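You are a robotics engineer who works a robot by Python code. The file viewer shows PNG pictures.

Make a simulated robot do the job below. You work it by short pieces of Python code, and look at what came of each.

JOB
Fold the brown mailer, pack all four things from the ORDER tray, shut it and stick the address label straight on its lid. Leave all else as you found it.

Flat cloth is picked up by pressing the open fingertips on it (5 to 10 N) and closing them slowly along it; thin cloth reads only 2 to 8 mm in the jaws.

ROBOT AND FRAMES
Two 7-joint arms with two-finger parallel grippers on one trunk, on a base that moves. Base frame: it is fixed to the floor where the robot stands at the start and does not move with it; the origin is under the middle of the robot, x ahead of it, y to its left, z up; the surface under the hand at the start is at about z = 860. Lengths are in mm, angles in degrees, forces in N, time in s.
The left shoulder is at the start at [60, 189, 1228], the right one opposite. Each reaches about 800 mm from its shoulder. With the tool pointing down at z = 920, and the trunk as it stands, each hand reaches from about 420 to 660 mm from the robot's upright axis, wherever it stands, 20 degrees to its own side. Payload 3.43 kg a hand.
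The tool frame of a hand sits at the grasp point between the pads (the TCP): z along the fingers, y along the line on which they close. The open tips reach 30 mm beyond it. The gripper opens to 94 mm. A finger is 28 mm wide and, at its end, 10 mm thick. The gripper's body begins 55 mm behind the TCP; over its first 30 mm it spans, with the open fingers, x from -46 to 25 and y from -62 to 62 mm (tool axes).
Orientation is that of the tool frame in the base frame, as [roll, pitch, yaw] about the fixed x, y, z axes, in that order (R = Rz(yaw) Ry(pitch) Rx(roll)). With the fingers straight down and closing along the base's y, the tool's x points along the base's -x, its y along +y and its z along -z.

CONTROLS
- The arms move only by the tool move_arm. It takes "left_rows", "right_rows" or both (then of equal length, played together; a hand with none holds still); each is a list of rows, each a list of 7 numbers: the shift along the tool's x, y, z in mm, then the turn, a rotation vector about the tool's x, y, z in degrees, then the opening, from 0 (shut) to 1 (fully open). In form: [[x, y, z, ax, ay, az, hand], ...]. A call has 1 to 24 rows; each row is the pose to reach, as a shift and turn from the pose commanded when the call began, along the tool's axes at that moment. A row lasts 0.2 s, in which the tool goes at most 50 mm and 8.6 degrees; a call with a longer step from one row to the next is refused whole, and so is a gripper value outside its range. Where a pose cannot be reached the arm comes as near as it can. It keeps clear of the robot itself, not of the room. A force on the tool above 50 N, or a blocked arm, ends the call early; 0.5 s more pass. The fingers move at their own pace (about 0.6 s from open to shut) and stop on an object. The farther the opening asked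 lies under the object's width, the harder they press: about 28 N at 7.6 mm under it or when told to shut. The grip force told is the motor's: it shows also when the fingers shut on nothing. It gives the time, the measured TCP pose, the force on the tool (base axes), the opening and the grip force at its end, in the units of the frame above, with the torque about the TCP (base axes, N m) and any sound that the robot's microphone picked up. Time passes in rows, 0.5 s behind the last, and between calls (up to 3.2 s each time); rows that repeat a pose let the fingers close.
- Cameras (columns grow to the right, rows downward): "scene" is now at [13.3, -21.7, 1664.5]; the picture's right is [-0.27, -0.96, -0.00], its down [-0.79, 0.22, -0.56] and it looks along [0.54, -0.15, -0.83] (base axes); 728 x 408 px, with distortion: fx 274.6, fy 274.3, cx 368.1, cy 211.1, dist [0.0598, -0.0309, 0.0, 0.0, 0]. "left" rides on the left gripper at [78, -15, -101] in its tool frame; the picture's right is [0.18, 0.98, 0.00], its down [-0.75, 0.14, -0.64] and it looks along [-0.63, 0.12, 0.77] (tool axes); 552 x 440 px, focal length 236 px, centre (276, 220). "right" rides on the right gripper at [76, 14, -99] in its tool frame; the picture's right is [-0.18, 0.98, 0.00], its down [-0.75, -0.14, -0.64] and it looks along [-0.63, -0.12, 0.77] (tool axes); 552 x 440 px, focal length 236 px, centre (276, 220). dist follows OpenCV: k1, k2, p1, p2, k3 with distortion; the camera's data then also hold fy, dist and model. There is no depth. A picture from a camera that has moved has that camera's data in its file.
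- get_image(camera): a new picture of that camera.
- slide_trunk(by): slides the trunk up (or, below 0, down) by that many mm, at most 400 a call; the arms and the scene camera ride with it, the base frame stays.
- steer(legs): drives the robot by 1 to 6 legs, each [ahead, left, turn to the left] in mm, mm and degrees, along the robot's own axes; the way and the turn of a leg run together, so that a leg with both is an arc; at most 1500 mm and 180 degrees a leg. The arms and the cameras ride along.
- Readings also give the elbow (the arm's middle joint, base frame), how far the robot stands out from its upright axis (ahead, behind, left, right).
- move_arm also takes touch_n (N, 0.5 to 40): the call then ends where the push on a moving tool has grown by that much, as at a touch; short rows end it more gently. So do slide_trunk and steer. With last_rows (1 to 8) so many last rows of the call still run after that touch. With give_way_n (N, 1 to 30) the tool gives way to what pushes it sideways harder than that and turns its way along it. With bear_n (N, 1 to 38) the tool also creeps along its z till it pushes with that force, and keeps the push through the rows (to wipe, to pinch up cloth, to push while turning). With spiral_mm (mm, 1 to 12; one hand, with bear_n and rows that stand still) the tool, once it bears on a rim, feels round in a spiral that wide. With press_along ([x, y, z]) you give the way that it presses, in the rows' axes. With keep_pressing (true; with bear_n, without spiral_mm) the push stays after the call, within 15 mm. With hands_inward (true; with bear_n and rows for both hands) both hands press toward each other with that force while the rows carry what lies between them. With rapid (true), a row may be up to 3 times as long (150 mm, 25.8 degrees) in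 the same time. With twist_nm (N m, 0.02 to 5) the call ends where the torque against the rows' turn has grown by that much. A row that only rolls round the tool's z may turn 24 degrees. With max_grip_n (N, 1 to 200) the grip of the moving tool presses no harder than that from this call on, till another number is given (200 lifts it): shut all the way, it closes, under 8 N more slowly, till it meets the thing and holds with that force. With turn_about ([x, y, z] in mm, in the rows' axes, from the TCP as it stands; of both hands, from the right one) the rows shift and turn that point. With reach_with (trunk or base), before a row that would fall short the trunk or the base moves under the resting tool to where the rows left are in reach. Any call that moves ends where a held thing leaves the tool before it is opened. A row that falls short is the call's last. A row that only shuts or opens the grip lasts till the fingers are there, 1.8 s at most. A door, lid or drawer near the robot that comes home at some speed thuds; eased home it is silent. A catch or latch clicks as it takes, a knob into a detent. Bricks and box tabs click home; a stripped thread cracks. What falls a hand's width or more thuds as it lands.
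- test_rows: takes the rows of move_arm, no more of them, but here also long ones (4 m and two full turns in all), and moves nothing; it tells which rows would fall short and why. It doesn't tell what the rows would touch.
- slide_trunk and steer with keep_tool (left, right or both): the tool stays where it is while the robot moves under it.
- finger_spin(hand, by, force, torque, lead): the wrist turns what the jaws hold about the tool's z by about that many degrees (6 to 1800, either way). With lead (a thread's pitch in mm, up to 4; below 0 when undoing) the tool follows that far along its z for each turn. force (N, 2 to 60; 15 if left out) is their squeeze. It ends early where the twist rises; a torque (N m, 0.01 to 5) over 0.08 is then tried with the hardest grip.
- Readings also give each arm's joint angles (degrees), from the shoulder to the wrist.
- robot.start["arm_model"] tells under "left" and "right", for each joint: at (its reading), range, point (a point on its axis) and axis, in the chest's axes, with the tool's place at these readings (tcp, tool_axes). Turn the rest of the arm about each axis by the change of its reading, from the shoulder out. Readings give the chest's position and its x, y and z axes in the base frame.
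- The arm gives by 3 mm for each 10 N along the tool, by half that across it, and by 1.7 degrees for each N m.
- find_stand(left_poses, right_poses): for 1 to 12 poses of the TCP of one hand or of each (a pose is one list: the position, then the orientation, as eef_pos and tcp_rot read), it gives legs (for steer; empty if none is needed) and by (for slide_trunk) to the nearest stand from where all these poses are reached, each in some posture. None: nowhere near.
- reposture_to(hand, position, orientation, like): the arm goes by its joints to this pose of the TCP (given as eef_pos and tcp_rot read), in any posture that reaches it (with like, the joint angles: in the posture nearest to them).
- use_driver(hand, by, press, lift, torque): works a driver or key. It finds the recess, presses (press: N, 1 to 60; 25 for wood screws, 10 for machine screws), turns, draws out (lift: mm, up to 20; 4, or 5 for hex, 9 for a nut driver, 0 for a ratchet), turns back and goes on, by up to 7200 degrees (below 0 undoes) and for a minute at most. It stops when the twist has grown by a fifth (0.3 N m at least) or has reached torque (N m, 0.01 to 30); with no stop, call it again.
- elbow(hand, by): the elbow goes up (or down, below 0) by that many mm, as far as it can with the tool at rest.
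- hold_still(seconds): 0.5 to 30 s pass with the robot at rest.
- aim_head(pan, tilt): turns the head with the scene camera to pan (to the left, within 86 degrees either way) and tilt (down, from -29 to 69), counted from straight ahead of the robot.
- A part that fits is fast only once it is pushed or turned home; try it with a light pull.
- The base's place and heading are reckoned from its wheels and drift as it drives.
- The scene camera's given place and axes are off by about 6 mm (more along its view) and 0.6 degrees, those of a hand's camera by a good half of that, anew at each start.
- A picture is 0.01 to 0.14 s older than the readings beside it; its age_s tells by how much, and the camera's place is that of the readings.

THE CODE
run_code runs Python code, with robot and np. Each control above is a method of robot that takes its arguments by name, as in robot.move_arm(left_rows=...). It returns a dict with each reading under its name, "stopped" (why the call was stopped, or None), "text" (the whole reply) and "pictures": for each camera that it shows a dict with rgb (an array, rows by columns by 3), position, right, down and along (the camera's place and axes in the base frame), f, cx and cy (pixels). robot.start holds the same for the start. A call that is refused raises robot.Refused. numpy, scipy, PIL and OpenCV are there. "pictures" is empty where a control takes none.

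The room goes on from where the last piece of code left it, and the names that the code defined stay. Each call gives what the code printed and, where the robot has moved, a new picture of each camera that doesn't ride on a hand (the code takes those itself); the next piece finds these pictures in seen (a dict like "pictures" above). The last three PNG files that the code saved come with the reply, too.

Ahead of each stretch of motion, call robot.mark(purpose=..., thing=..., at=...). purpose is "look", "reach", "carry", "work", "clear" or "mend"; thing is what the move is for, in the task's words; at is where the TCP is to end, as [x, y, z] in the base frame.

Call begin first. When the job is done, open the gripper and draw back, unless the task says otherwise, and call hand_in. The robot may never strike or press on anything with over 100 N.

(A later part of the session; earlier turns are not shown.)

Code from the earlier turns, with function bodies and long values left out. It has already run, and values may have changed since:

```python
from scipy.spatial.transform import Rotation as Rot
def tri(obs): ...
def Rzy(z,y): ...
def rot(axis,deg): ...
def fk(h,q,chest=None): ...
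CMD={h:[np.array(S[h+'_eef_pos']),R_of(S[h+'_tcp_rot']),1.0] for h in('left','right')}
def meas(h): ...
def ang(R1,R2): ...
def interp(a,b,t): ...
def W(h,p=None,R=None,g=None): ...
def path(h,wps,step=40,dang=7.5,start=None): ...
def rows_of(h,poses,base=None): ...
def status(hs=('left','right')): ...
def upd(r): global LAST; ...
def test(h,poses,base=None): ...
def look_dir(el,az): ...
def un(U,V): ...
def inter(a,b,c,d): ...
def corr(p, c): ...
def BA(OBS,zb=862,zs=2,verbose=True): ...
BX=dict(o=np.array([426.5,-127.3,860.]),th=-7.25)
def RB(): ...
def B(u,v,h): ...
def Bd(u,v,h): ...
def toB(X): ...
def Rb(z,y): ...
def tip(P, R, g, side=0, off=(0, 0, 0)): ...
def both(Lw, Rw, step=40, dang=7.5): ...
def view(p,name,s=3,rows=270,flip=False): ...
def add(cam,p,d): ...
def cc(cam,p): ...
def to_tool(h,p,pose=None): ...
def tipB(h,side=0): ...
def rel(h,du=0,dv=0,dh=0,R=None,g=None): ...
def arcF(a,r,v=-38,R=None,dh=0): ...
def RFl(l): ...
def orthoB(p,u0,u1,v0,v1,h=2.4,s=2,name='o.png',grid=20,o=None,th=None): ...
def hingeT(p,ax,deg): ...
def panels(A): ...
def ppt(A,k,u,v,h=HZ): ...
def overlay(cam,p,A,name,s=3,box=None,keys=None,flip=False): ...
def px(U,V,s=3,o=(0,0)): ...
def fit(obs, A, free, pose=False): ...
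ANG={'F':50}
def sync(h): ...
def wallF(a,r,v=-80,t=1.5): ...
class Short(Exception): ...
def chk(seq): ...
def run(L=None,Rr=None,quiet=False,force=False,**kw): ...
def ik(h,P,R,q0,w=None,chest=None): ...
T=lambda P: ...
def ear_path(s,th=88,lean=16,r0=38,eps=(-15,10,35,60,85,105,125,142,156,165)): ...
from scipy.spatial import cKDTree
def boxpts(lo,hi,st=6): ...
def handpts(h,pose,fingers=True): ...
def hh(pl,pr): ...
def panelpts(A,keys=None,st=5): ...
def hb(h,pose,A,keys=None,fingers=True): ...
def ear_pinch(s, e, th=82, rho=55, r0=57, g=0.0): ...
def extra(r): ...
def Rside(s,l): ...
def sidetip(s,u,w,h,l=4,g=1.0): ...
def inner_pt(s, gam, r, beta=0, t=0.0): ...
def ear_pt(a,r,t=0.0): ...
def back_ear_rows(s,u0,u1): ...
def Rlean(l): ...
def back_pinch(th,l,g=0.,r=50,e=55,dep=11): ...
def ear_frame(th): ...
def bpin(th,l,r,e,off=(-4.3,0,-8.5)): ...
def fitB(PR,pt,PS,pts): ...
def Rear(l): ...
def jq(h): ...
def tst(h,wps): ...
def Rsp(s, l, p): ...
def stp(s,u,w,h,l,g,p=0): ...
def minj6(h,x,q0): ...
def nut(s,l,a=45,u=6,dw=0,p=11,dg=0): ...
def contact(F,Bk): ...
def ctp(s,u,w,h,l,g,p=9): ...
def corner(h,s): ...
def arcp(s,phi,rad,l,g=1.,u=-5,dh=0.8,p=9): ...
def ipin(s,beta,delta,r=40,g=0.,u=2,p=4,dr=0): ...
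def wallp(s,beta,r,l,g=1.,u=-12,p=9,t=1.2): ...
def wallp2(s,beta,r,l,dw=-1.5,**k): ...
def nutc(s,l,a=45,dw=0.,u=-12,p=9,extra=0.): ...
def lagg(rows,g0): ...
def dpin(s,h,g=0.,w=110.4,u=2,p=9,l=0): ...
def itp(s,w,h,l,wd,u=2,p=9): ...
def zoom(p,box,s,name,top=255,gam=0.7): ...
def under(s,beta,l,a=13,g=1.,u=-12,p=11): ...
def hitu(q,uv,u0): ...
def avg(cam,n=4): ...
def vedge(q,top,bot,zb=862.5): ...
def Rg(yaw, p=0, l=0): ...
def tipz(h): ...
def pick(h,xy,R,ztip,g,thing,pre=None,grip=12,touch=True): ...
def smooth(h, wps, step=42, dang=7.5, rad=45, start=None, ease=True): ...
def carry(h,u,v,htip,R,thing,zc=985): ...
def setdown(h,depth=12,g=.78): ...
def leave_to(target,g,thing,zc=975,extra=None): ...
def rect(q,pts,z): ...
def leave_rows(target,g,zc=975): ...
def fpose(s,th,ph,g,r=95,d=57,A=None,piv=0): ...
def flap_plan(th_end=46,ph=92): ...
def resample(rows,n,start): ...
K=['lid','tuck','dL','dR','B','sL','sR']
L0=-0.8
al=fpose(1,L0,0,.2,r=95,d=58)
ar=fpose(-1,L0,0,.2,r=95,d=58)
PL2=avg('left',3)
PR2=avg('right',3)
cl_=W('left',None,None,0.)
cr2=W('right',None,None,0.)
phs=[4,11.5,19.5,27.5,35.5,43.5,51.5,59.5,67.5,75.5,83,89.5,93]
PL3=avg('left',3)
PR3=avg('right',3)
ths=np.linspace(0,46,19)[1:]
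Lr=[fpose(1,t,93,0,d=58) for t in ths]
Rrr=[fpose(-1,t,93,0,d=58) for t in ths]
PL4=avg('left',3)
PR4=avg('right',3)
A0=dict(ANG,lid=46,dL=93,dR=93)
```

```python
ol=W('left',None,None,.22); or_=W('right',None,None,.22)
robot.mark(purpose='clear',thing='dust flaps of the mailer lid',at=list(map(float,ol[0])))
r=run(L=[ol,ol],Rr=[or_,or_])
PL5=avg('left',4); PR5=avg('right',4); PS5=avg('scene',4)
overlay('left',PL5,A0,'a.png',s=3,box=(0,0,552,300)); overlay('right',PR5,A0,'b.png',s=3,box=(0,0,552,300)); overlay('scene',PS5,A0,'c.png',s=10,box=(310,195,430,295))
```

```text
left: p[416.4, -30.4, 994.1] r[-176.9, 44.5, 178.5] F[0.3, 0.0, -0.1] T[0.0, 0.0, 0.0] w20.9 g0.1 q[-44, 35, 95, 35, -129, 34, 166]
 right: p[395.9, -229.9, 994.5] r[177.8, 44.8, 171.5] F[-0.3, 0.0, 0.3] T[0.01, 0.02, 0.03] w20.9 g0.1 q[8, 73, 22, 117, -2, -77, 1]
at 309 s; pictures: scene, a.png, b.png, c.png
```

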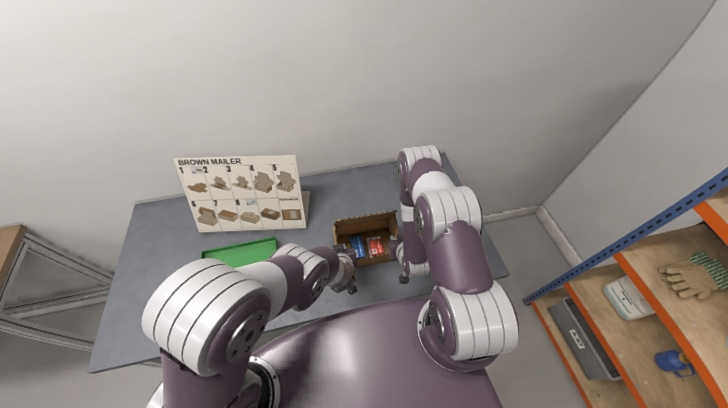

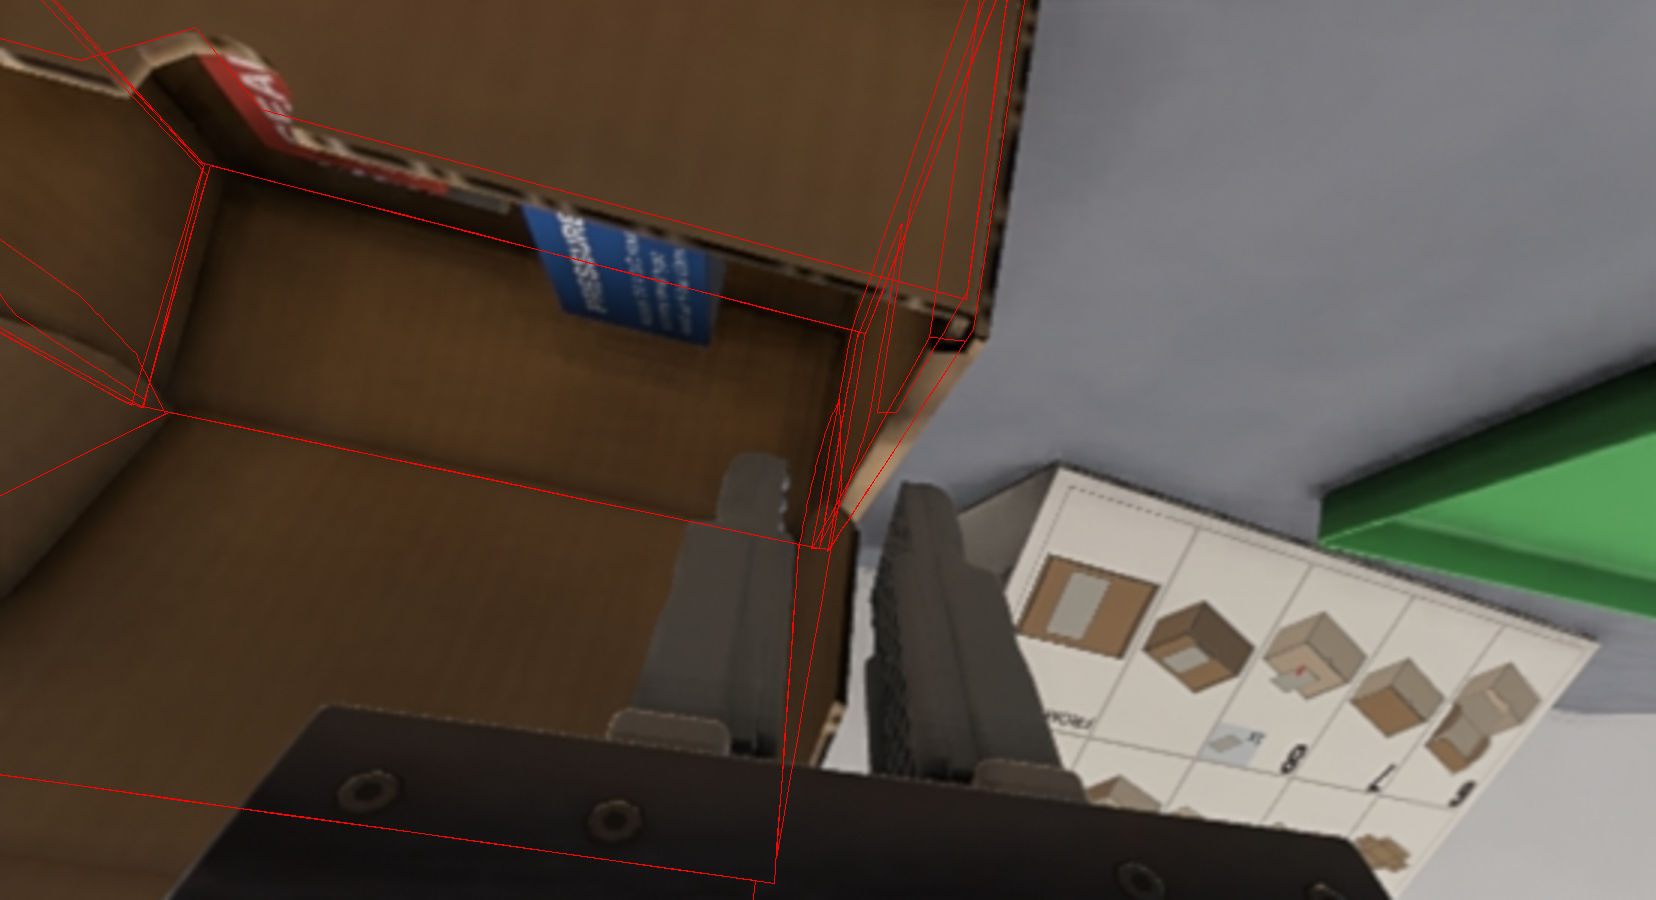

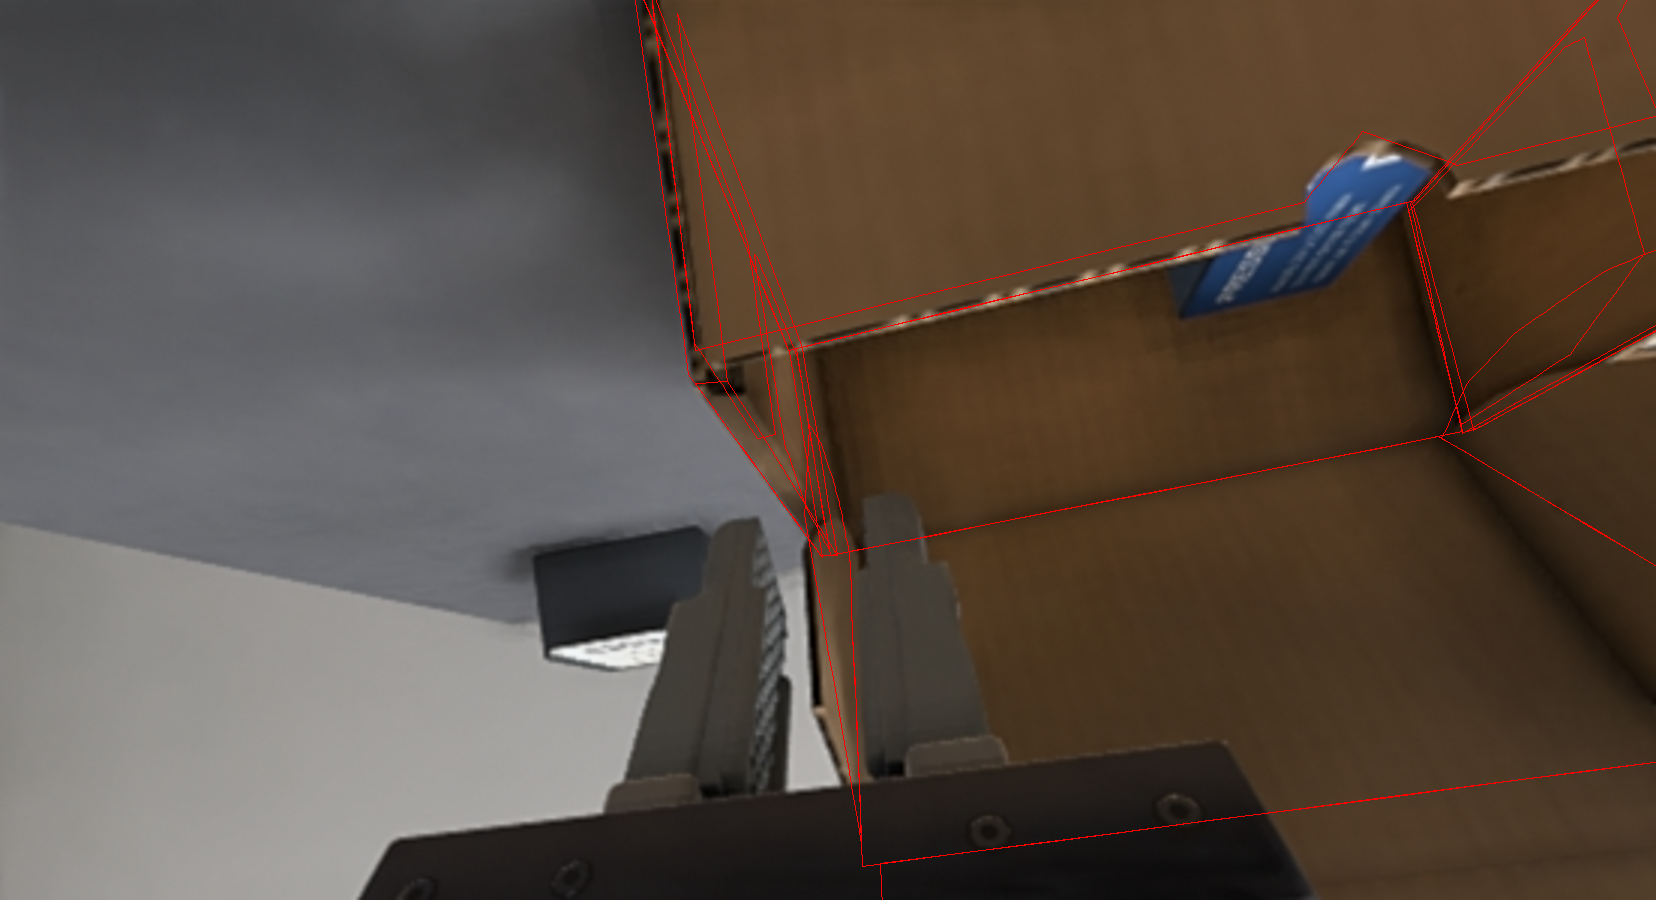

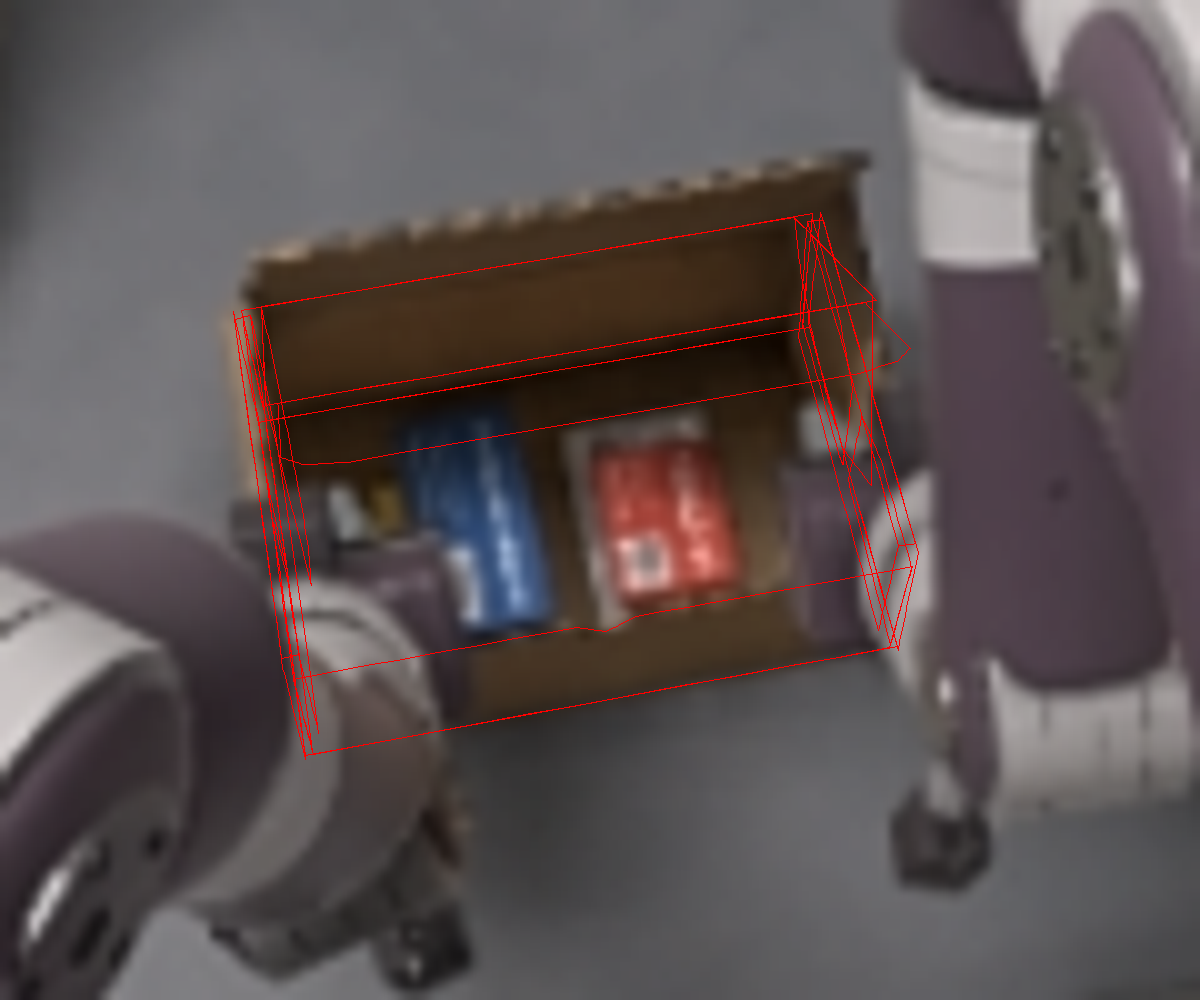

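```python
A1=dict(ANG,lid=30,dL=90,dR=90,tuck=0)
o0=BX['o'].copy(); t0=BX['th']
sc=lambda U,V:np.array(px(U,V,10,(310,195)))
h3=lambda U,V:np.array(px(U,V))
obs=[('right',PR5,'dR',(262,-176),h3(818,710)),('right',PR5,'dR',(216,-176),h3(806,545)),
     ('left',PL5,'dL',(262,176),h3(840,705)),('left',PL5,'dL',(216,176),h3(856,523)),
     ('scene',PS5,'tuck',(369,88),sc(262,258)),('scene',PS5,'tuck',(369,-88),sc(855,158))]
fit(obs,A1,['lid','dL','dR','tuck'])
print([toB(x).round(1) for x in [tri([(cc('left',PL5),*px(125,88)),(cc('right',PR5),*px(1297,230))])[0] if isinstance(tri([(cc('left',PL5),*px(125,88)),(cc('right',PR5),*px(1297,230))]),tuple) else tri([(cc('left',PL5),*px(125,88)),(cc('right',PR5),*px(1297,230))])]])
print(tri([(cc('left',PL5),*px(295,135)),(cc('right',PR5),*px(1455,190))]))
print(ppt(ANG,'F',-153.4,-10.7),ppt(ANG,'F',-153.4,10.7))
overlay('left',PL5,A1,'a.png',s=3,box=(0,0,552,300)); overlay('right',PR5,A1,'b.png',s=3,box=(0,0,552,300)); overlay('scene',PS5,A1,'c.png',s=10,box=(310,195,430,295))
```

```text
{'lid': 28.8, 'dL': 86.5, 'dR': 88.6, 'tuck': 0.2} pose [ 462.8 -135.7  860. ] -5.48 res [-0.5 -1.8  0.1 -0.7  0.1  0.4 -0.9  2.4  1.8 -0.4  0.2  0. ]
[array([-71.4,  -9.2,  83.2])]
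(array([ 391.65871852, -115.89032232,  944.01284461]), [array([0.1, 2.3]), array([ 0.4, -2. ])])
[-76.59259867 -10.7         83.40999234] [-76.59259867  10.7         83.40999234]
at 309 s; pictures: a.png, b.png, c.png
```

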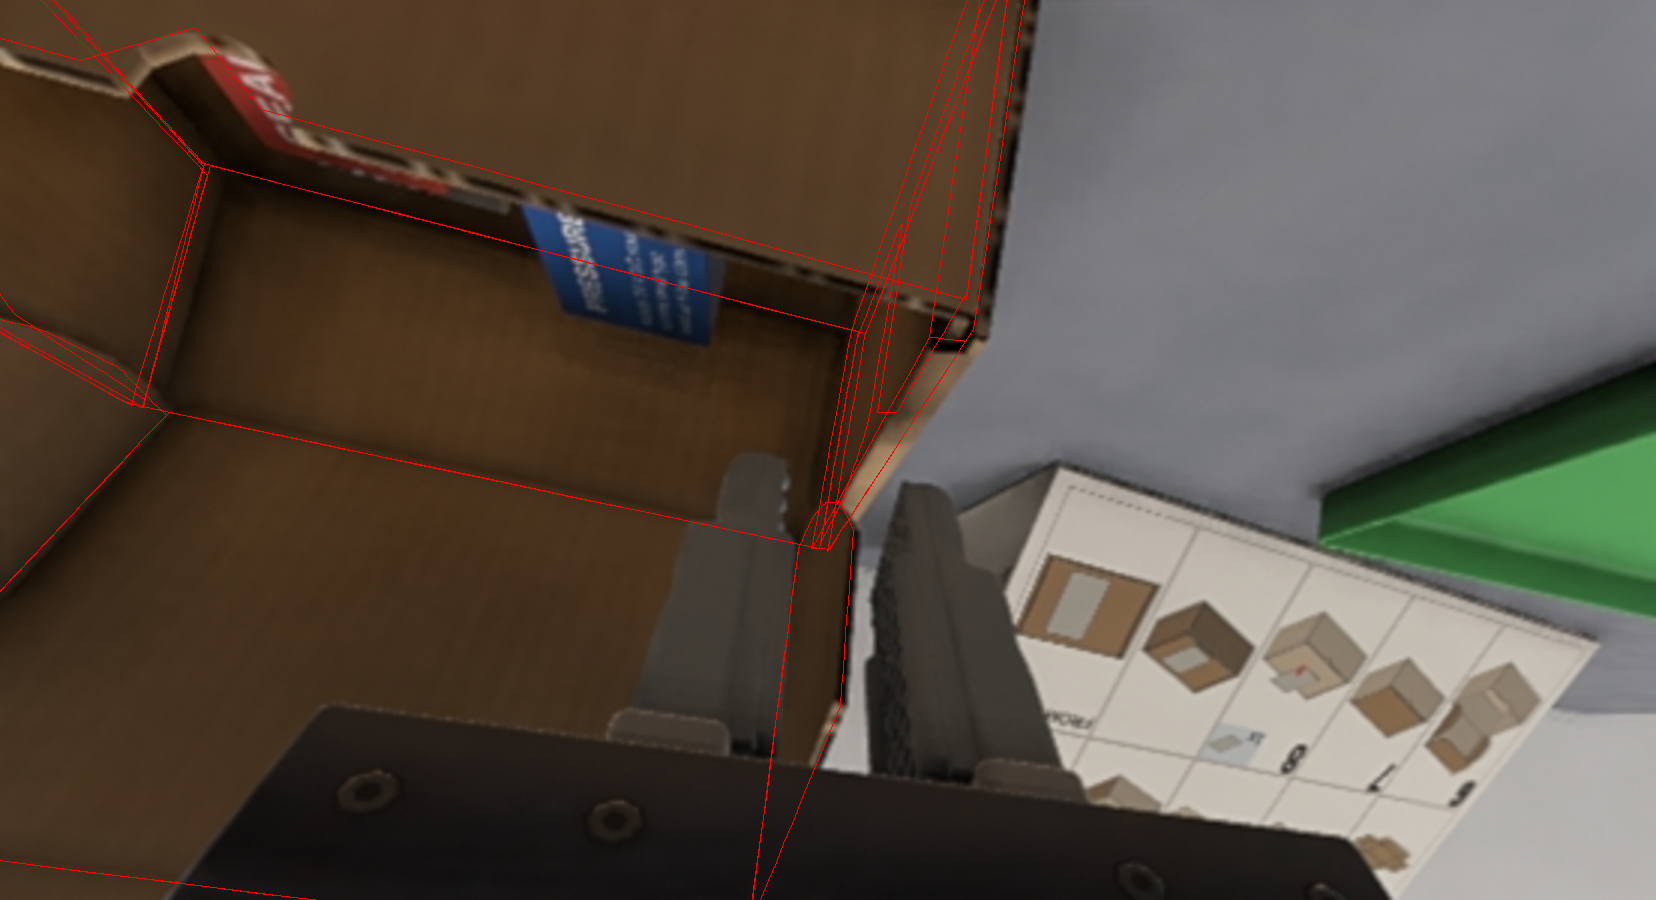

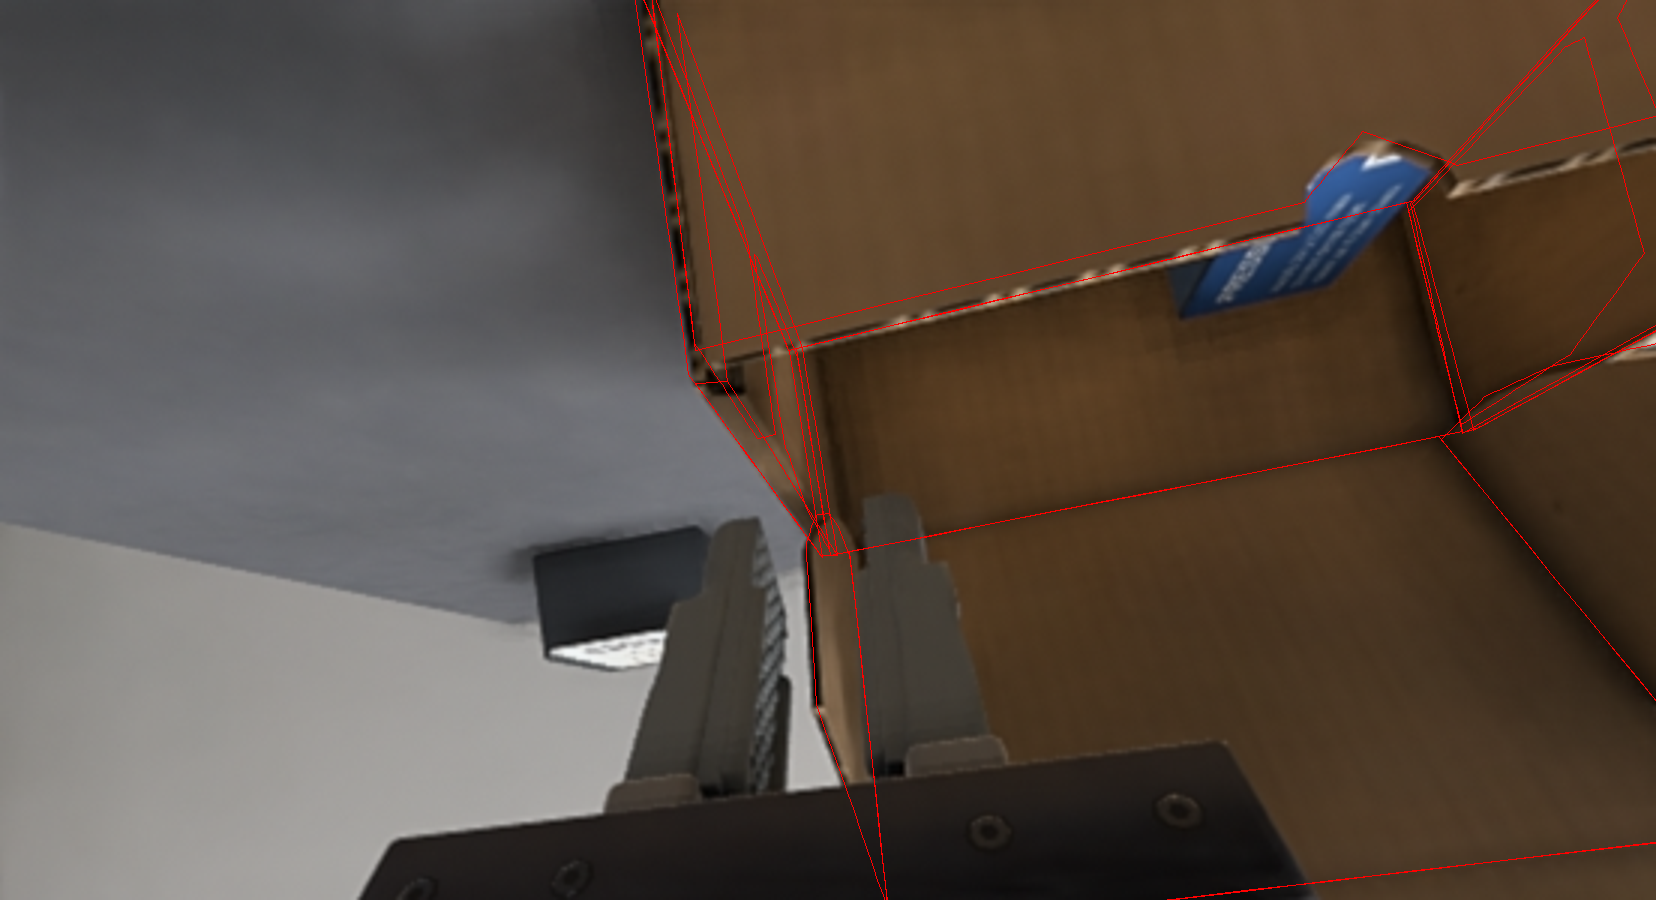

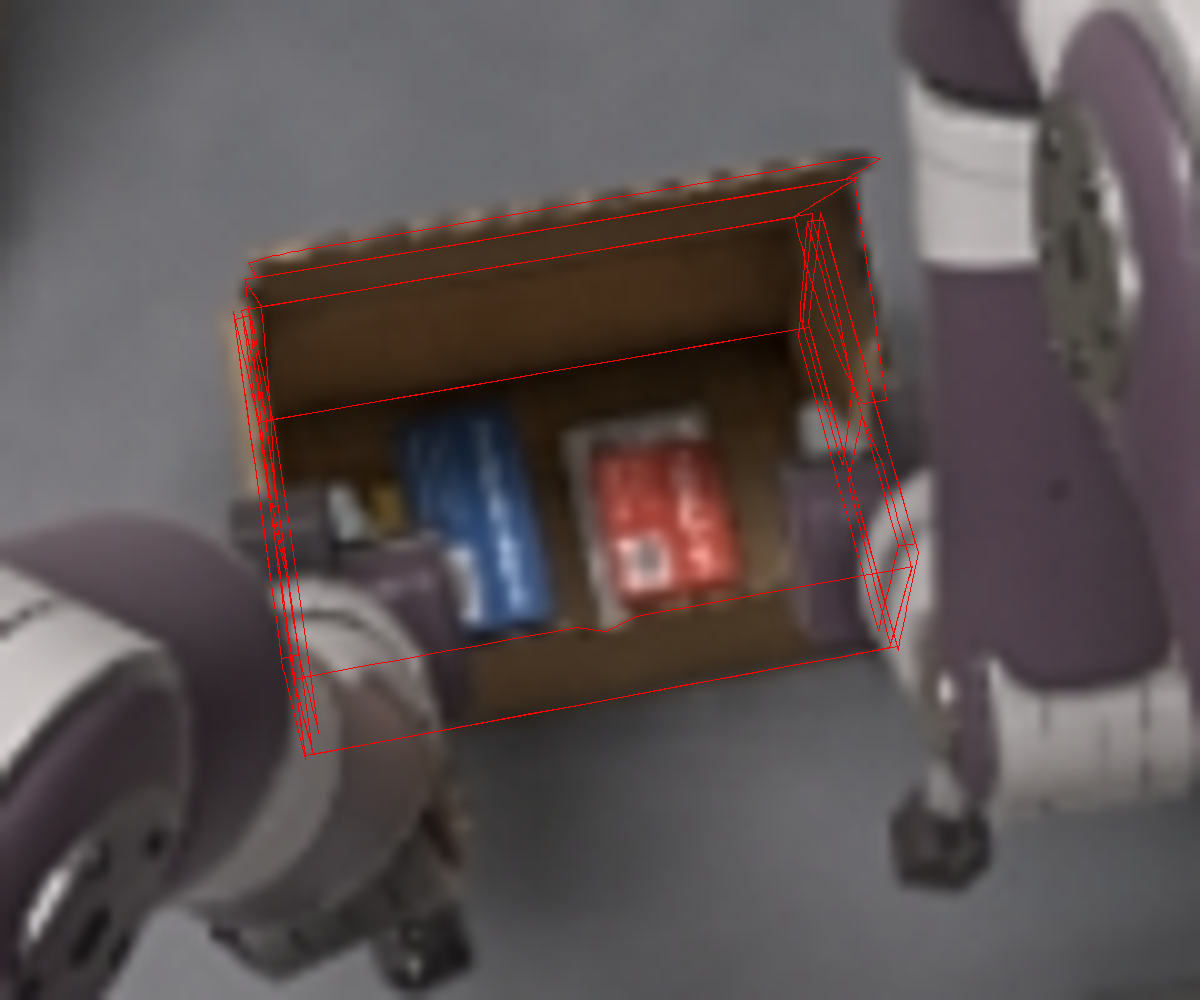

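```python
ANG.update(lid=28.8,dL=87.5,dR=88,tuck=0,F=88.5)
PS6=avg('scene',3); print('lid creep check',np.abs(PS6['rgb'][205:230,335:395].astype(float)-PS5['rgb'][205:230,335:395]).mean())
HU,HH,LL,LT=72.8,84.6,138.6,79.
def dirv(a): a=np.radians(a); return np.stack([-np.sin(a),np.cos(a)],-1)
def chain(th,ph,r=LT): return np.array([HU,HH])+LL*dirv(th)+r*dirv(th+ph)
def sim(P,hyp,th0=27.5,ph0=0.,thmax=44.7,phmax=0,N=1500,palm=None):
    # P: list of (u,h,lean) of the fingertip end's middle; hyp rows: Mlid90,Mtuck90,Mf,mu,dz,du
    hyp=np.array(hyp,float); n=len(hyp); kl=hyp[:,0]/48.75*1000; kt=hyp[:,1]/48.75*1000; Mf=hyp[:,2]*1000; mu=hyp[:,3]
    th=np.full(n,th0); ph=np.full(n,ph0); tm=np.full(n,thmax); pm=np.full(n,float(phmax)); ft=np.zeros((3,n)); sp=np.zeros((3,n)); was=np.zeros((3,n),bool); out=[]
    K=2.; P=np.array(P,float); cr=lambda a,b:a[:,0]*b[:,1]-a[:,1]*b[:,0]
    for i in range(len(P)-1):
        for j in range(N):
            p=P[i]+(P[i+1]-P[i])*min(1,(j+1)/(N*.85)); l=np.radians(p[2]); z=np.array([np.sin(l),-np.cos(l)]); b=np.array([np.cos(l),np.sin(l)]); O=p[:2]+hyp[:,[5,4]]
            H=np.array([HU,HH]); C=H+LL*dirv(th); t=dirv(th+ph); nn=dirv(th+ph+90); T=C+LT*t
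            Mt=np.zeros(n); Ml=np.zeros(n); F=np.zeros((n,2))
            x=(T-O)@b; y=(T-O)@z; ins=(abs(x)<14)&(y<0)&(y>-85); end=-y<14-abs(x)
            cs=[(ins,np.where(end,-y,14-abs(x)),np.where(end[:,None],z,np.sign(x)[:,None]*b),np.where(end[:,None],b,z),np.where(end,x,y),T)]
            for s in(1,-1):
                Q=O+14*s*b; r=((Q-C)*t).sum(1); d=((Q-C)*nn).sum(1); cs.append(((d>0)&(d<6)&(r<LT-d)&(r>0),d,nn,t,-r,Q))
            for k,(on,d,nv,tv,s,X) in enumerate(cs):
                Nn=np.where(on,K*d,0); ft[k]=np.clip(np.where(on&was[k],ft[k]-K*(s-sp[k]),0),-mu*Nn,mu*Nn); sp[k]=s; was[k]=on
                f=Nn[:,None]*nv+ft[k][:,None]*tv; F+=f; Mt+=cr(X-C,f); Ml+=cr(X-H,f)
            tm=np.maximum(tm,th); pm=np.maximum(pm,ph)
            Mt+=-kt*(ph-.565*np.maximum(pm-17,0))+2.5*np.sin(np.radians(th+ph)); Ml+=-kl*(th-.565*np.maximum(tm-17,0))+24*np.sin(np.radians(th))
            Ml=np.sign(Ml)*np.maximum(abs(Ml)-Mf,0)
            th=th+Ml/3500; ph=ph+Mt/700
        out.append(np.c_[th,ph,T,x,F])
    return np.array(out)
def fpath(states,e=3.):
    P=[]
    for th,ph,l in states:
        b=np.array([np.cos(np.radians(l)),np.sin(np.radians(l))]); z=np.array([b[1],-b[0]]); T=chain(th,ph); O=T-e*b
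        over=th+ph-90-l
        if over>0: O=chain(th,ph,LT-(14-e))-14*b
        P.append([*O,l])
    return P
st=[(27.5,-6,-6),(27.5,6,-4),(28,16,4),(28.5,28,12),(29,42,18),(30,56,22),(31,70,22),(32,84,22),(33,98,22),(34,110,22)]
hyp=[(.21,.2,.045,.45,0,0),(.21,.2,.045,.45,-2,2),(.21,.2,.045,.45,2,-2),(.21,.2,.045,.33,0,0),(.21,.2,.18,.45,0,0),(.265,.255,.12,.45,-2,0),(.75,.2,.2,.45,0,0),(.75,.72,.2,.45,0,0),(.265,.255,.12,.9,-2,0)]
o=sim(fpath(st),hyp)
np.set_printoptions(linewidth=200,suppress=True)
for k,hh_ in enumerate(hyp):
    print(hh_); print(o[:,k].T.round(1))
```

```text
lid creep check 0.47955555555555557
(0.21, 0.2, 0.045, 0.45, 0, 0)
[[ 27.5  29.1  29.4  29.6  30.4  31.3  32.4  33.3  34.2]
 [  5.8  12.8  25.2  40.1  54.6  68.8  82.7  96.5 108.5]
 [-34.6 -47.3 -59.7 -69.8 -76.  -77.  -72.9 -64.  -53. ]
 [273.6 264.6 251.1 232.5 211.1 189.2 168.2 149.9 136.4]
 [  3.2   2.9   2.8   2.7   2.7   2.6   2.1   2.3   3.3]
 [ -0.1   0.5   1.2   1.3   1.5   1.6   2.    2.3   2.6]
 [ -0.3  -1.6  -2.1  -2.   -1.8  -1.8  -2.   -2.1  -2.3]]
(0.21, 0.2, 0.045, 0.45, -2, 2)
[[ 27.6  29.4  29.7  30.2  31.3  32.5  33.8  35.   36.3]
 [  7.7  14.4  27.2  41.6  55.5  69.2  82.9  97.6 110.2]
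 [-37.  -49.8 -62.  -71.9 -78.1 -79.  -74.9 -64.9 -52.9]
 [271.9 262.4 248.1 229.2 207.4 185.6 164.3 144.6 130.5]
 [ -1.3  -1.6  -1.7  -1.7  -1.7  -1.8  -2.4  -1.6   0.1]
 [ -0.2   0.8   1.2   1.3   1.5   1.6   2.1   2.5   2.8]
 [ -0.4  -1.8  -2.1  -1.9  -1.8  -1.7  -2.2  -2.3  -2.5]]
(0.21, 0.2, 0.045, 0.45, 2, -2)
[[ 27.5  28.8  29.2  29.2  29.6  30.2  31.   31.7  32.3]
 [  3.6  11.1  23.   38.3  53.4  68.3  82.5  95.5 107. ]
 [-32.  -44.5 -57.1 -67.7 -74.1 -75.  -71.1 -63.  -52.7]
 [275.2 266.7 254.1 235.9 214.7 192.8 171.9 154.8 141.9]
 [  7.8   7.7   7.4   6.9   6.9   6.8   6.3   6.2   6.7]
 [ -0.1   0.3   1.2   1.5   1.5   1.6   1.9   2.2   2.4]
 [ -0.2  -1.2  -2.2  -2.1  -1.9  -1.8  -1.9  -2.   -2.1]]
(0.21, 0.2, 0.045, 0.33, 0, 0)
[[  27.5   29.    30.2   30.6   31.4   33.2   43.9   57.4   66.4]
 [   5.8   12.8   23.7   38.7   53.3   66.3   64.6   51.7   40.6]
 [ -34.6  -47.2  -60.8  -71.6  -78.   -81.   -98.2 -118.6 -129.8]
 [ 273.6  264.6  250.8  231.9  210.3  187.5  159.3  133.5  117. ]
 [   3.2    3.     1.6    0.7    0.6   -1.9  -24.7  -54.4  -75.2]
 [  -0.1    0.5    1.2    1.3    1.4    1.4    1.2    1.3    1.3]
 [  -0.4   -1.6   -2.1   -1.9   -1.8   -1.7   -1.6   -1.7   -1.8]]
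(0.21, 0.2, 0.18, 0.45, 0, 0)
[[ 27.5  27.5  27.5  28.2  29.2  30.2  31.2  32.1  32.9]
 [  5.8  16.6  29.1  42.5  56.3  70.3  84.2  97.4 109. ]
 [-34.6 -46.1 -57.2 -67.2 -73.6 -74.6 -70.3 -61.7 -51.2]
 [273.6 264.3 251.  232.9 211.8 190.1 169.3 151.8 138.9]
 [  3.2   4.    5.2   5.2   5.2   5.1   4.9   5.2   5.8]
 [ -0.1  -0.3  -0.2  -0.    0.3   0.6   1.1   1.5   1.9]
 [ -0.3  -0.9  -1.2  -1.5  -1.8  -2.   -2.4  -2.7  -3. ]]
(0.265, 0.255, 0.12, 0.45, -2, 0)
[[ 27.5  28.9  29.8  30.3  31.4  32.5  33.6  34.7  35.8]
 [  8.   15.6  26.7  40.7  54.7  68.5  82.4  96.3 108.5]
 [-37.1 -49.5 -61.9 -71.9 -78.2 -79.2 -75.  -65.8 -54.3]
 [271.8 262.3 248.5 229.9 208.4 186.6 165.4 146.7 133. ]
 [  0.7   0.7   0.5   0.5   0.4   0.3  -0.1   0.3   1.5]
 [ -0.3  -0.1   0.6   1.    1.3   1.6   2.1   2.7   3.2]
 [ -0.5  -1.4  -2.   -2.2  -2.3  -2.3  -2.8  -3.1  -3.4]]
(0.75, 0.2, 0.2, 0.45, 0, 0)
[[ 27.5  27.5  27.5  27.5  27.5  27.5  28.4  27.   27. ]
 [  5.8  16.6  29.1  43.5  58.4  73.7  87.5  54.9  47. ]
 [-34.6 -46.1 -57.2 -65.9 -70.  -68.7 -64.2 -68.3 -66. ]
 [273.6 264.3 251.  233.3 213.2 192.2 171.9 219.2 230. ]
 [  3.2   4.    5.2   6.6   9.1  11.3  11.6  24.4  26.3]
 [ -0.1  -0.3  -0.2  -0.1  -0.1  -0.2  -0.    0.    0. ]
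 [ -0.3  -0.9  -1.2  -1.5  -1.8  -2.2  -2.8   0.    0. ]]
(0.75, 0.72, 0.2, 0.45, 0, 0)
[[ 27.5  29.3  31.3  31.3  31.3  31.7  32.8  33.7  35.4]
 [  5.4  11.5  19.1  34.5  50.9  66.4  80.8  93.6  99.7]
 [-34.1 -46.6 -60.1 -71.3 -77.5 -78.3 -74.7 -67.  -63.2]
 [273.9 265.3 253.4 235.4 213.7 191.3 169.3 151.9 141.6]
 [  3.7   3.7   2.8   2.1   2.3   2.1   0.9   0.3  -4.3]
 [ -0.5  -0.2   2.7   5.3   5.3   5.3   6.4   7.6   6.8]
 [ -1.   -3.   -6.5  -7.4  -6.7  -6.7  -7.1  -7.8  -6.5]]
(0.265, 0.255, 0.12, 0.9, -2, 0)
[[ 27.5  29.   29.9  30.4  31.4  32.5  33.6  34.8  35.8]
 [  8.1  15.4  26.6  40.6  54.6  68.4  82.4  96.2 108.5]
 [-37.2 -49.6 -62.  -72.  -78.3 -79.3 -75.  -65.9 -54.4]
 [271.8 262.3 248.5 229.9 208.3 186.5 165.4 146.6 132.8]
 [  0.6   0.5   0.4   0.3   0.3   0.1  -0.1   0.1   1.3]
 [ -0.4  -0.1   0.6   1.    1.3   1.6   2.1   2.7   3.2]
 [ -0.4  -1.3  -2.   -2.2  -2.3  -2.3  -2.8  -3.1  -3.4]]
at 309 s; pictures: none, as the robot has not moved
```

```python
def Rfr(l): return Rg(BX['th'],l)      # camera toward the robot, body leaning toward the robot by l
def rpose(u,h,l,v=5,g=.62): return tip(B(u,v,h),Rfr(l),g)
RLb=Rg(BX['th']-90,0)
def lback(h,u=96,v=45,g=0.): return tip(B(u,v,h),RLb,g)
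def armgap(ql,qr):
    pl_,Rl_,Jl=fk('left',ql); pr_,Rr2,Jr=fk('right',qr)
    seg=lambda J,p,R:np.vstack([np.linspace(J[3],J[5],20),np.linspace(J[5],p-R[:,2]*70,15)])
    return cKDTree(seg(Jl,pl_,Rl_)).query(seg(Jr,pr_,Rr2))[0].min()
P1=fpath(st)
ql=np.array([-19,60,15,57,1,48,-77.]); qr=np.array([6,61,-5,104,0,21,2.])
for (hl,vl,ul),p in [((190,130,110),P1[0]),((150,45,100),P1[5]),((45,45,96),P1[6]),((45,45,96),P1[9]),((20,45,96),(-71,99,24))]:
    a=lback(hl,ul,vl); b=rpose(*p); ql,e1=ik('left',a[0],a[1],ql); qr,e2=ik('right',b[0],b[1],qr)
    print(ql.round(0),round(e1,1),qr.round(0),round(e2,1),'axis gap',round(armgap(ql,qr)),'hh',round(hh(a,b)))
print(np.round(P1,1))
c=CMD['left']; bl=W('left',c[0]-c[1][:,2]*42); c=CMD['right']; br=W('right',c[0]-c[1][:,2]*42)
Lw=[bl,tip(B(-75,170,195),Rg(BX['th']-20,25),.2),tip(B(10,185,200),Rg(BX['th']-70,0),.1),lback(190,110,130),lback(190,110,130),lback(150,100,45),lback(45),lback(45),lback(20)]
Rw=[br,rpose(-105,250,20,-55),rpose(-60,300,2,-10),rpose(*P1[0]),rpose(*P1[3]),rpose(*P1[5]),rpose(*P1[6]),rpose(*P1[9]),rpose(-71,99,24)]
print(robot.test_rows(left_rows=rows_of('left',Lw),right_rows=rows_of('right',Rw))['text'])
```

```text
[-22.  85.  -9.  49.  -0.  55. -74.] 0.3 [ -8.  48.  -8. 111.   3.  34.  11.] 0.0 axis gap 152 hh 23
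[-30.  95. -12.  40.  -0.  55. -66.] 12.1 [-17.  45.  12. 134.  15. -33.   8.] 0.0 axis gap 144 hh 99
[-30. 114. -12.  20.  -0.  54. -65.] 28.7 [-17.  49.  13. 131.  14. -35.   9.] 0.0 axis gap 136 hh 94
[-30. 114. -12.  20.  -0.  54. -65.] 28.7 [-16.  59.  13. 122.  13. -35.   9.] 0.0 axis gap 135 hh 74
[-30. 116. -12.  20.  -0.  51. -65.] 37.1 [-17.  67.  16. 117.  13. -43.  11.] 0.0 axis gap 137 hh 91
[[-23.1 281.4  -6. ]
 [-37.8 273.6  -4. ]
 [-50.1 263.6   4. ]
 [-62.1 249.4  12. ]
 [-71.9 230.6  18. ]
 [-78.1 209.   22. ]
 [-78.9 187.2  22. ]
 [-74.7 167.1  22. ]
 [-67.  151.   22. ]
 [-57.7 139.2  22. ]]
left hand would fall short: row 2, 3, 4, 5, 6, 7, 8, 9 (row 2: joint 5, 7 at its end (1 is at the shoulder); short by 25.0 mm and 8.0 degrees; no clear posture reaches the last pose from here; it does with the base 100.0 mm ahead and 0.0 to the left and the trunk moved by -150.0; with reach_with the robot looks for a place from which the rows are in reach)
right hand would fall short: row 3, 4, 5 (row 3: the arm can't take that pose from this posture; short by 36.0 mm and 7.0 degrees; another posture of the arm reaches the last pose; with reach_with the robot looks for a place from which the rows are in reach)
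at 309 s; pictures: scene
```

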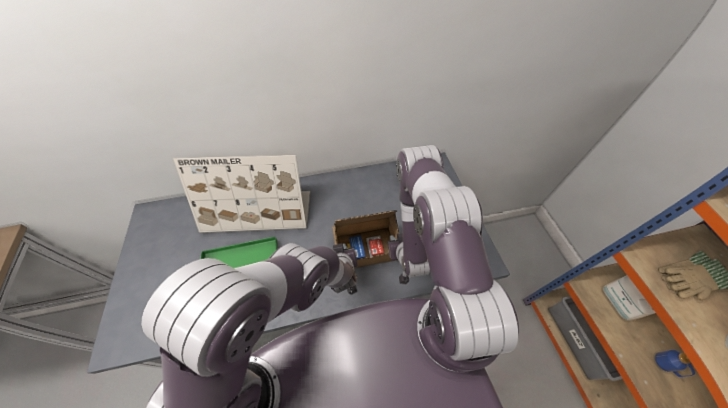

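```python
def lpose(u,h,l,v=30,g=.62): return tip(B(u,v,h),Rfr(l),g)
def rback(h,u=96,v=5,l=0,g=0.): return tip(B(u,v,h),Rear(l),g)
for v in (20,35,50):
  for l in (-6,-3,0):
    a=lpose(-23,281,l,v); q,e=minj6('left',a,[-27,57,20,65,1,39,23]); print(v,l,q.round(0),round(e,1))
ql=np.array([-27,57,20,65,1,39,23.]); qr=np.array([14,72,-12,88,0,34,-98.])
for (hl,vl,ul),p in [((170,-150,110),P1[0]),((170,-150,110),P1[3]),((150,5,100),P1[5]),((45,5,96),P1[6]),((45,5,96),P1[9]),((20,5,96),(-71,99,24))]:
    b=rback(hl,ul,vl); a=lpose(*p); ql,e1=ik('left',a[0],a[1],ql); qr,e2=ik('right',b[0],b[1],qr)
    print(ql.round(0),round(e1,1),qr.round(0),round(e2,1),'axis gap',round(armgap(ql,qr)),'hh',round(hh(a,b)))
c=CMD['left']; bl=W('left',c[0]-c[1][:,2]*40); c=CMD['right']; br=W('right',c[0]-c[1][:,2]*40)
Lr=smooth('left',[bl,lpose(-85,245,20,65,.5),lpose(-55,300,4,40),lpose(-23,292,-3,35)],rad=40)
n=len(Lr)
Rrr=resample(smooth('right',[br,tip(B(-70,-175,185),Rg(BX['th']-25,25),.15),tip(B(20,-200,190),Rg(BX['th']-65,5),.05),rback(170,110,-160)],step=5,dang=1,ease=False),n,CMD['right'])
print(n,chk({'left':Lr,'right':Rrr}))
print([int(hb('left',x,ANG,K+['F'])) for x in Lr],[int(hb('right',x,ANG,K+['F'])) for x in Rrr],[int(hh(a,b)) for a,b in zip(Lr,Rrr)])
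print([round(ang(a[1],b[1]),1) for a,b in zip([CMD['right']]+Rrr,Rrr)],[round(np.linalg.norm(a[0]-b[0])) for a,b in zip([CMD['right']]+Rrr,Rrr)])
```

```text
20 -6 [-37.  63. -12.  83.   4.  52.  29.] 0.0
20 -3 [-38.  62. -12.  86.   2.  47.  31.] 0.0
20 0 [-39.  60. -12.  90.  -0.  43.  33.] 0.0
35 -6 [-36.  62. -12.  85.   4.  50.  28.] 0.0
35 -3 [-36.  60. -12.  89.   2.  46.  29.] 0.0
35 0 [-37.  59. -12.  93.  -0.  41.  32.] 0.0
50 -6 [-34.  61. -12.  88.   4.  49.  26.] 0.0
50 -3 [-35.  59. -12.  92.   2.  44.  28.] 0.0
50 0 [-36.  58. -12.  95.  -0.  40.  30.] 0.0
[-36.  49.  16.  67.   4.  53.  28.] 0.0 [ 12.  79. -14.  77.   0.  38. -97.] 0.0 axis gap 166 hh 79
[-44.  31.  36.  82. -20.  22.  57.] 0.0 [ 12.  79. -14.  77.   0.  38. -97.] 0.0 axis gap 192 hh 106
[-50.  18.  72.  62. -51.  19.  92.] 0.0 [ -5.  81. -13.  76.   0.  36. -79.] 0.0 axis gap 174 hh 99
[-50.  21.  75.  57. -54.  19.  95.] 0.0 [ -6.  99. -12.  59.   0.  34. -79.] 0.0 axis gap 130 hh 94
[-47.  34.  73.  47. -57.  17.  95.] 0.0 [ -6.  99. -12.  59.   0.  34. -79.] 0.0 axis gap 141 hh 74
[-50.  39.  82.  34. -65.  18. 105.] 0.0 [ -6. 104. -13.  52.   0.  36. -79.] 0.0 axis gap 159 hh 91
9 right hand would fall short: row 5, 6, 7, 8, 9 (row 5: joint 5 at its end (1 is at the shoulder); short by 12.0 mm and 7.0 degrees; another posture of the arm reaches the last pose; with reach_with the robot looks for a place from which the rows are in reach)
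[5, 22, 46, 58, 46, 32, 21, 18, 14] [10, 31, 24, 19, 29, 45, 55, 61, 59] [63, 76, 81, 83, 107, 124, 121, 97, 98]
[np.float64(4.1), np.float64(14.4), np.float64(20.5), np.float64(20.0), np.float64(26.5), np.float64(35.1), np.float64(32.9), np.float64(27.4), np.float64(19.6)] [42, 43, 45, 55, 44, 26, 21, 18, 13]
at 309 s; pictures: scene
```

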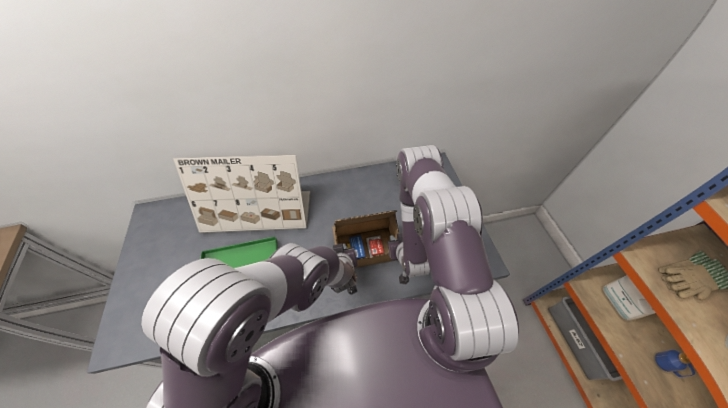

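```python
LF=smooth('left',[bl,lpose(-85,245,20,65,.5),lpose(-55,302,4,40),lpose(-21,293,-3,32)],rad=40,step=4,dang=1,ease=False)
RF=smooth('right',[br,tip(B(-70,-170,180),Rg(BX['th']+22,27),.15),tip(B(10,-195,185),Rg(BX['th']+60,6),.05),rback(170,100,-165)],step=4,dang=1,ease=False)
def resample(rows,n,start,wa=5.5,ease=.35):
    P=[start]+rows; d=np.r_[0,np.cumsum([max(np.linalg.norm(b[0]-a[0]),ang(a[1],b[1])*wa)+1e-6 for a,b in zip(P[:-1],P[1:])])]
    t=np.arange(1,n+1)/n; t=(t*t*(3-2*t)*ease+t*(1-ease))*d[-1]; out=[]
    for s in t:
        i=int(np.clip(np.searchsorted(d,s-1e-9)-1,0,len(P)-2)); out.append(interp(P[i],P[i+1],min(1,(s-d[i])/(d[i+1]-d[i]))))
    return out
def steps(h,rows): 
    return round(max(ang(a[1],b[1]) for a,b in zip([CMD[h]]+rows,rows)),1),round(max(np.linalg.norm(a[0]-b[0]) for a,b in zip([CMD[h]]+rows,rows)))
n=17; Lr=resample(LF,n,CMD['left']); Rrr=resample(RF,n,CMD['right'])
t=chk({'left':Lr,'right':Rrr}); print(t,steps('left',Lr),steps('right',Rrr))
cl=[int(hb('left',x,ANG,K+['F'])) for x in Lr]; cr_=[int(hb('right',x,ANG,K+['F'])) for x in Rrr]; ch=[int(hh(a,b)) for a,b in zip(Lr,Rrr)]; print(cl,cr_,ch)
if 'every row' in t and min(cl[2:])>=12 and min(cr_[2:])>=12 and steps('right',Rrr)[0]<8.55:
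    robot.mark(purpose='reach',thing='tuck flap of the mailer lid',at=list(map(float,Lr[-1][0])))
    run(L=Lr,Rr=Rrr)
    PL6=avg('left',4); PR6=avg('right',4); PS6=avg('scene',4)
    overlay('left',PL6,ANG,'a.png',s=3,box=(0,0,552,300)); overlay('right',PR6,ANG,'b.png',s=3,box=(0,0,552,300)); overlay('scene',PS6,ANG,'c.png',s=10,box=(310,195,430,295))
```

```text
right hand would fall short: row 13, 14, 15, 16, 17 (row 13: joint 5 at its end (1 is at the shoulder); short by 8.0 mm and 3.0 degrees; another posture of the arm reaches the last pose; with reach_with the robot looks for a place from which the rows are in reach) (np.float64(3.7), 17) (np.float64(7.5), 25)
[4, 6, 11, 25, 37, 48, 54, 56, 49, 42, 34, 26, 22, 21, 20, 18, 15] [7, 12, 21, 31, 42, 50, 53, 47, 41, 36, 31, 29, 30, 34, 39, 45, 52] [59, 76, 92, 103, 112, 119, 124, 127, 128, 127, 126, 122, 118, 114, 110, 104, 99]
at 309 s; pictures: scene
```

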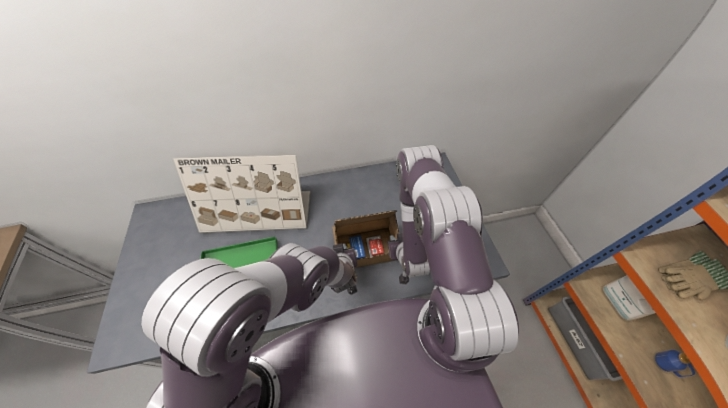

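```python
def Rly(l,yaw,hd=None):
    # lean l toward the robot along heading hd, camera heading 'yaw' (relative to box)
    hd=BX['th'] if hd is None else hd
    ax=np.array([np.sin(np.radians(hd)),-np.cos(np.radians(hd)),0])
    return Rot.from_rotvec(ax*np.radians(l)).as_matrix()@Rg(BX['th']+yaw,0)
print(ang(Rly(20,0),Rfr(20)))
ok=None
for hd1,hd2 in [(-14,-18),(-10,-12),(-20,-25),(-5,-5)]:
    RF=smooth('right',[br,tip(B(-70,-168,180),Rly(28,24,hd1),.15),tip(B(10,-195,185),Rly(7,60,hd2),.05),rback(170,100,-165)],step=4,dang=1,ease=False)
    n=16; Lr=resample(LF,n,CMD['left']); Rrr=resample(RF,n,CMD['right'])
    t=chk({'left':Lr,'right':Rrr}); print(hd1,hd2,t[:120],steps('left',Lr),steps('right',Rrr))
    if 'every row' in t: ok=1; break
cl=[int(hb('left',x,ANG,K+['F'])) for x in Lr]; cr_=[int(hb('right',x,ANG,K+['F'])) for x in Rrr]; ch=[int(hh(a,b)) for a,b in zip(Lr,Rrr)]; print(cl,cr_,ch)
if ok and min(cl[3:])>=12 and min(cr_[2:])>=12 and steps('right',Rrr)[0]<8.55:
    robot.mark(purpose='reach',thing='tuck flap of the mailer lid',at=list(map(float,Lr[-1][0])))
    run(L=Lr,Rr=Rrr)
    PL6=avg('left',4); PR6=avg('right',4); PS6=avg('scene',4)
    overlay('left',PL6,ANG,'a.png',s=3,box=(0,0,552,300)); overlay('right',PR6,ANG,'b.png',s=3,box=(0,0,552,300)); overlay('scene',PS6,ANG,'c.png',s=10,box=(310,195,430,295))
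```

```text
6.508347852359915e-16
-14 -18 right hand would fall short: row 12, 13, 14, 15, 16 (row 12: joint 5 at its end (1 is at the shoulder); short by 19.0 mm (np.float64(4.0), 18) (np.float64(8.0), 27)
-10 -12 right hand would fall short: row 12, 13, 14, 15, 16 (row 12: joint 5 at its end (1 is at the shoulder); short by 15.0 mm (np.float64(4.0), 18) (np.float64(7.9), 26)
-20 -25 right hand would fall short: row 11, 12, 13, 14, 15, 16 (row 11: the arm can't take that pose from this posture; short b (np.float64(4.0), 18) (np.float64(8.1), 27)
-5 -5 right hand would fall short: row 12, 13, 14, 15, 16 (row 12: joint 5 at its end (1 is at the shoulder); short by 10.0 mm (np.float64(4.0), 18) (np.float64(7.9), 26)
[4, 6, 14, 28, 40, 52, 57, 53, 45, 37, 28, 23, 21, 20, 18, 15] [7, 13, 21, 31, 41, 49, 48, 40, 33, 27, 22, 22, 27, 34, 43, 52] [59, 75, 83, 89, 95, 99, 103, 105, 109, 111, 111, 111, 110, 108, 103, 99]
at 309 s; pictures: scene
```

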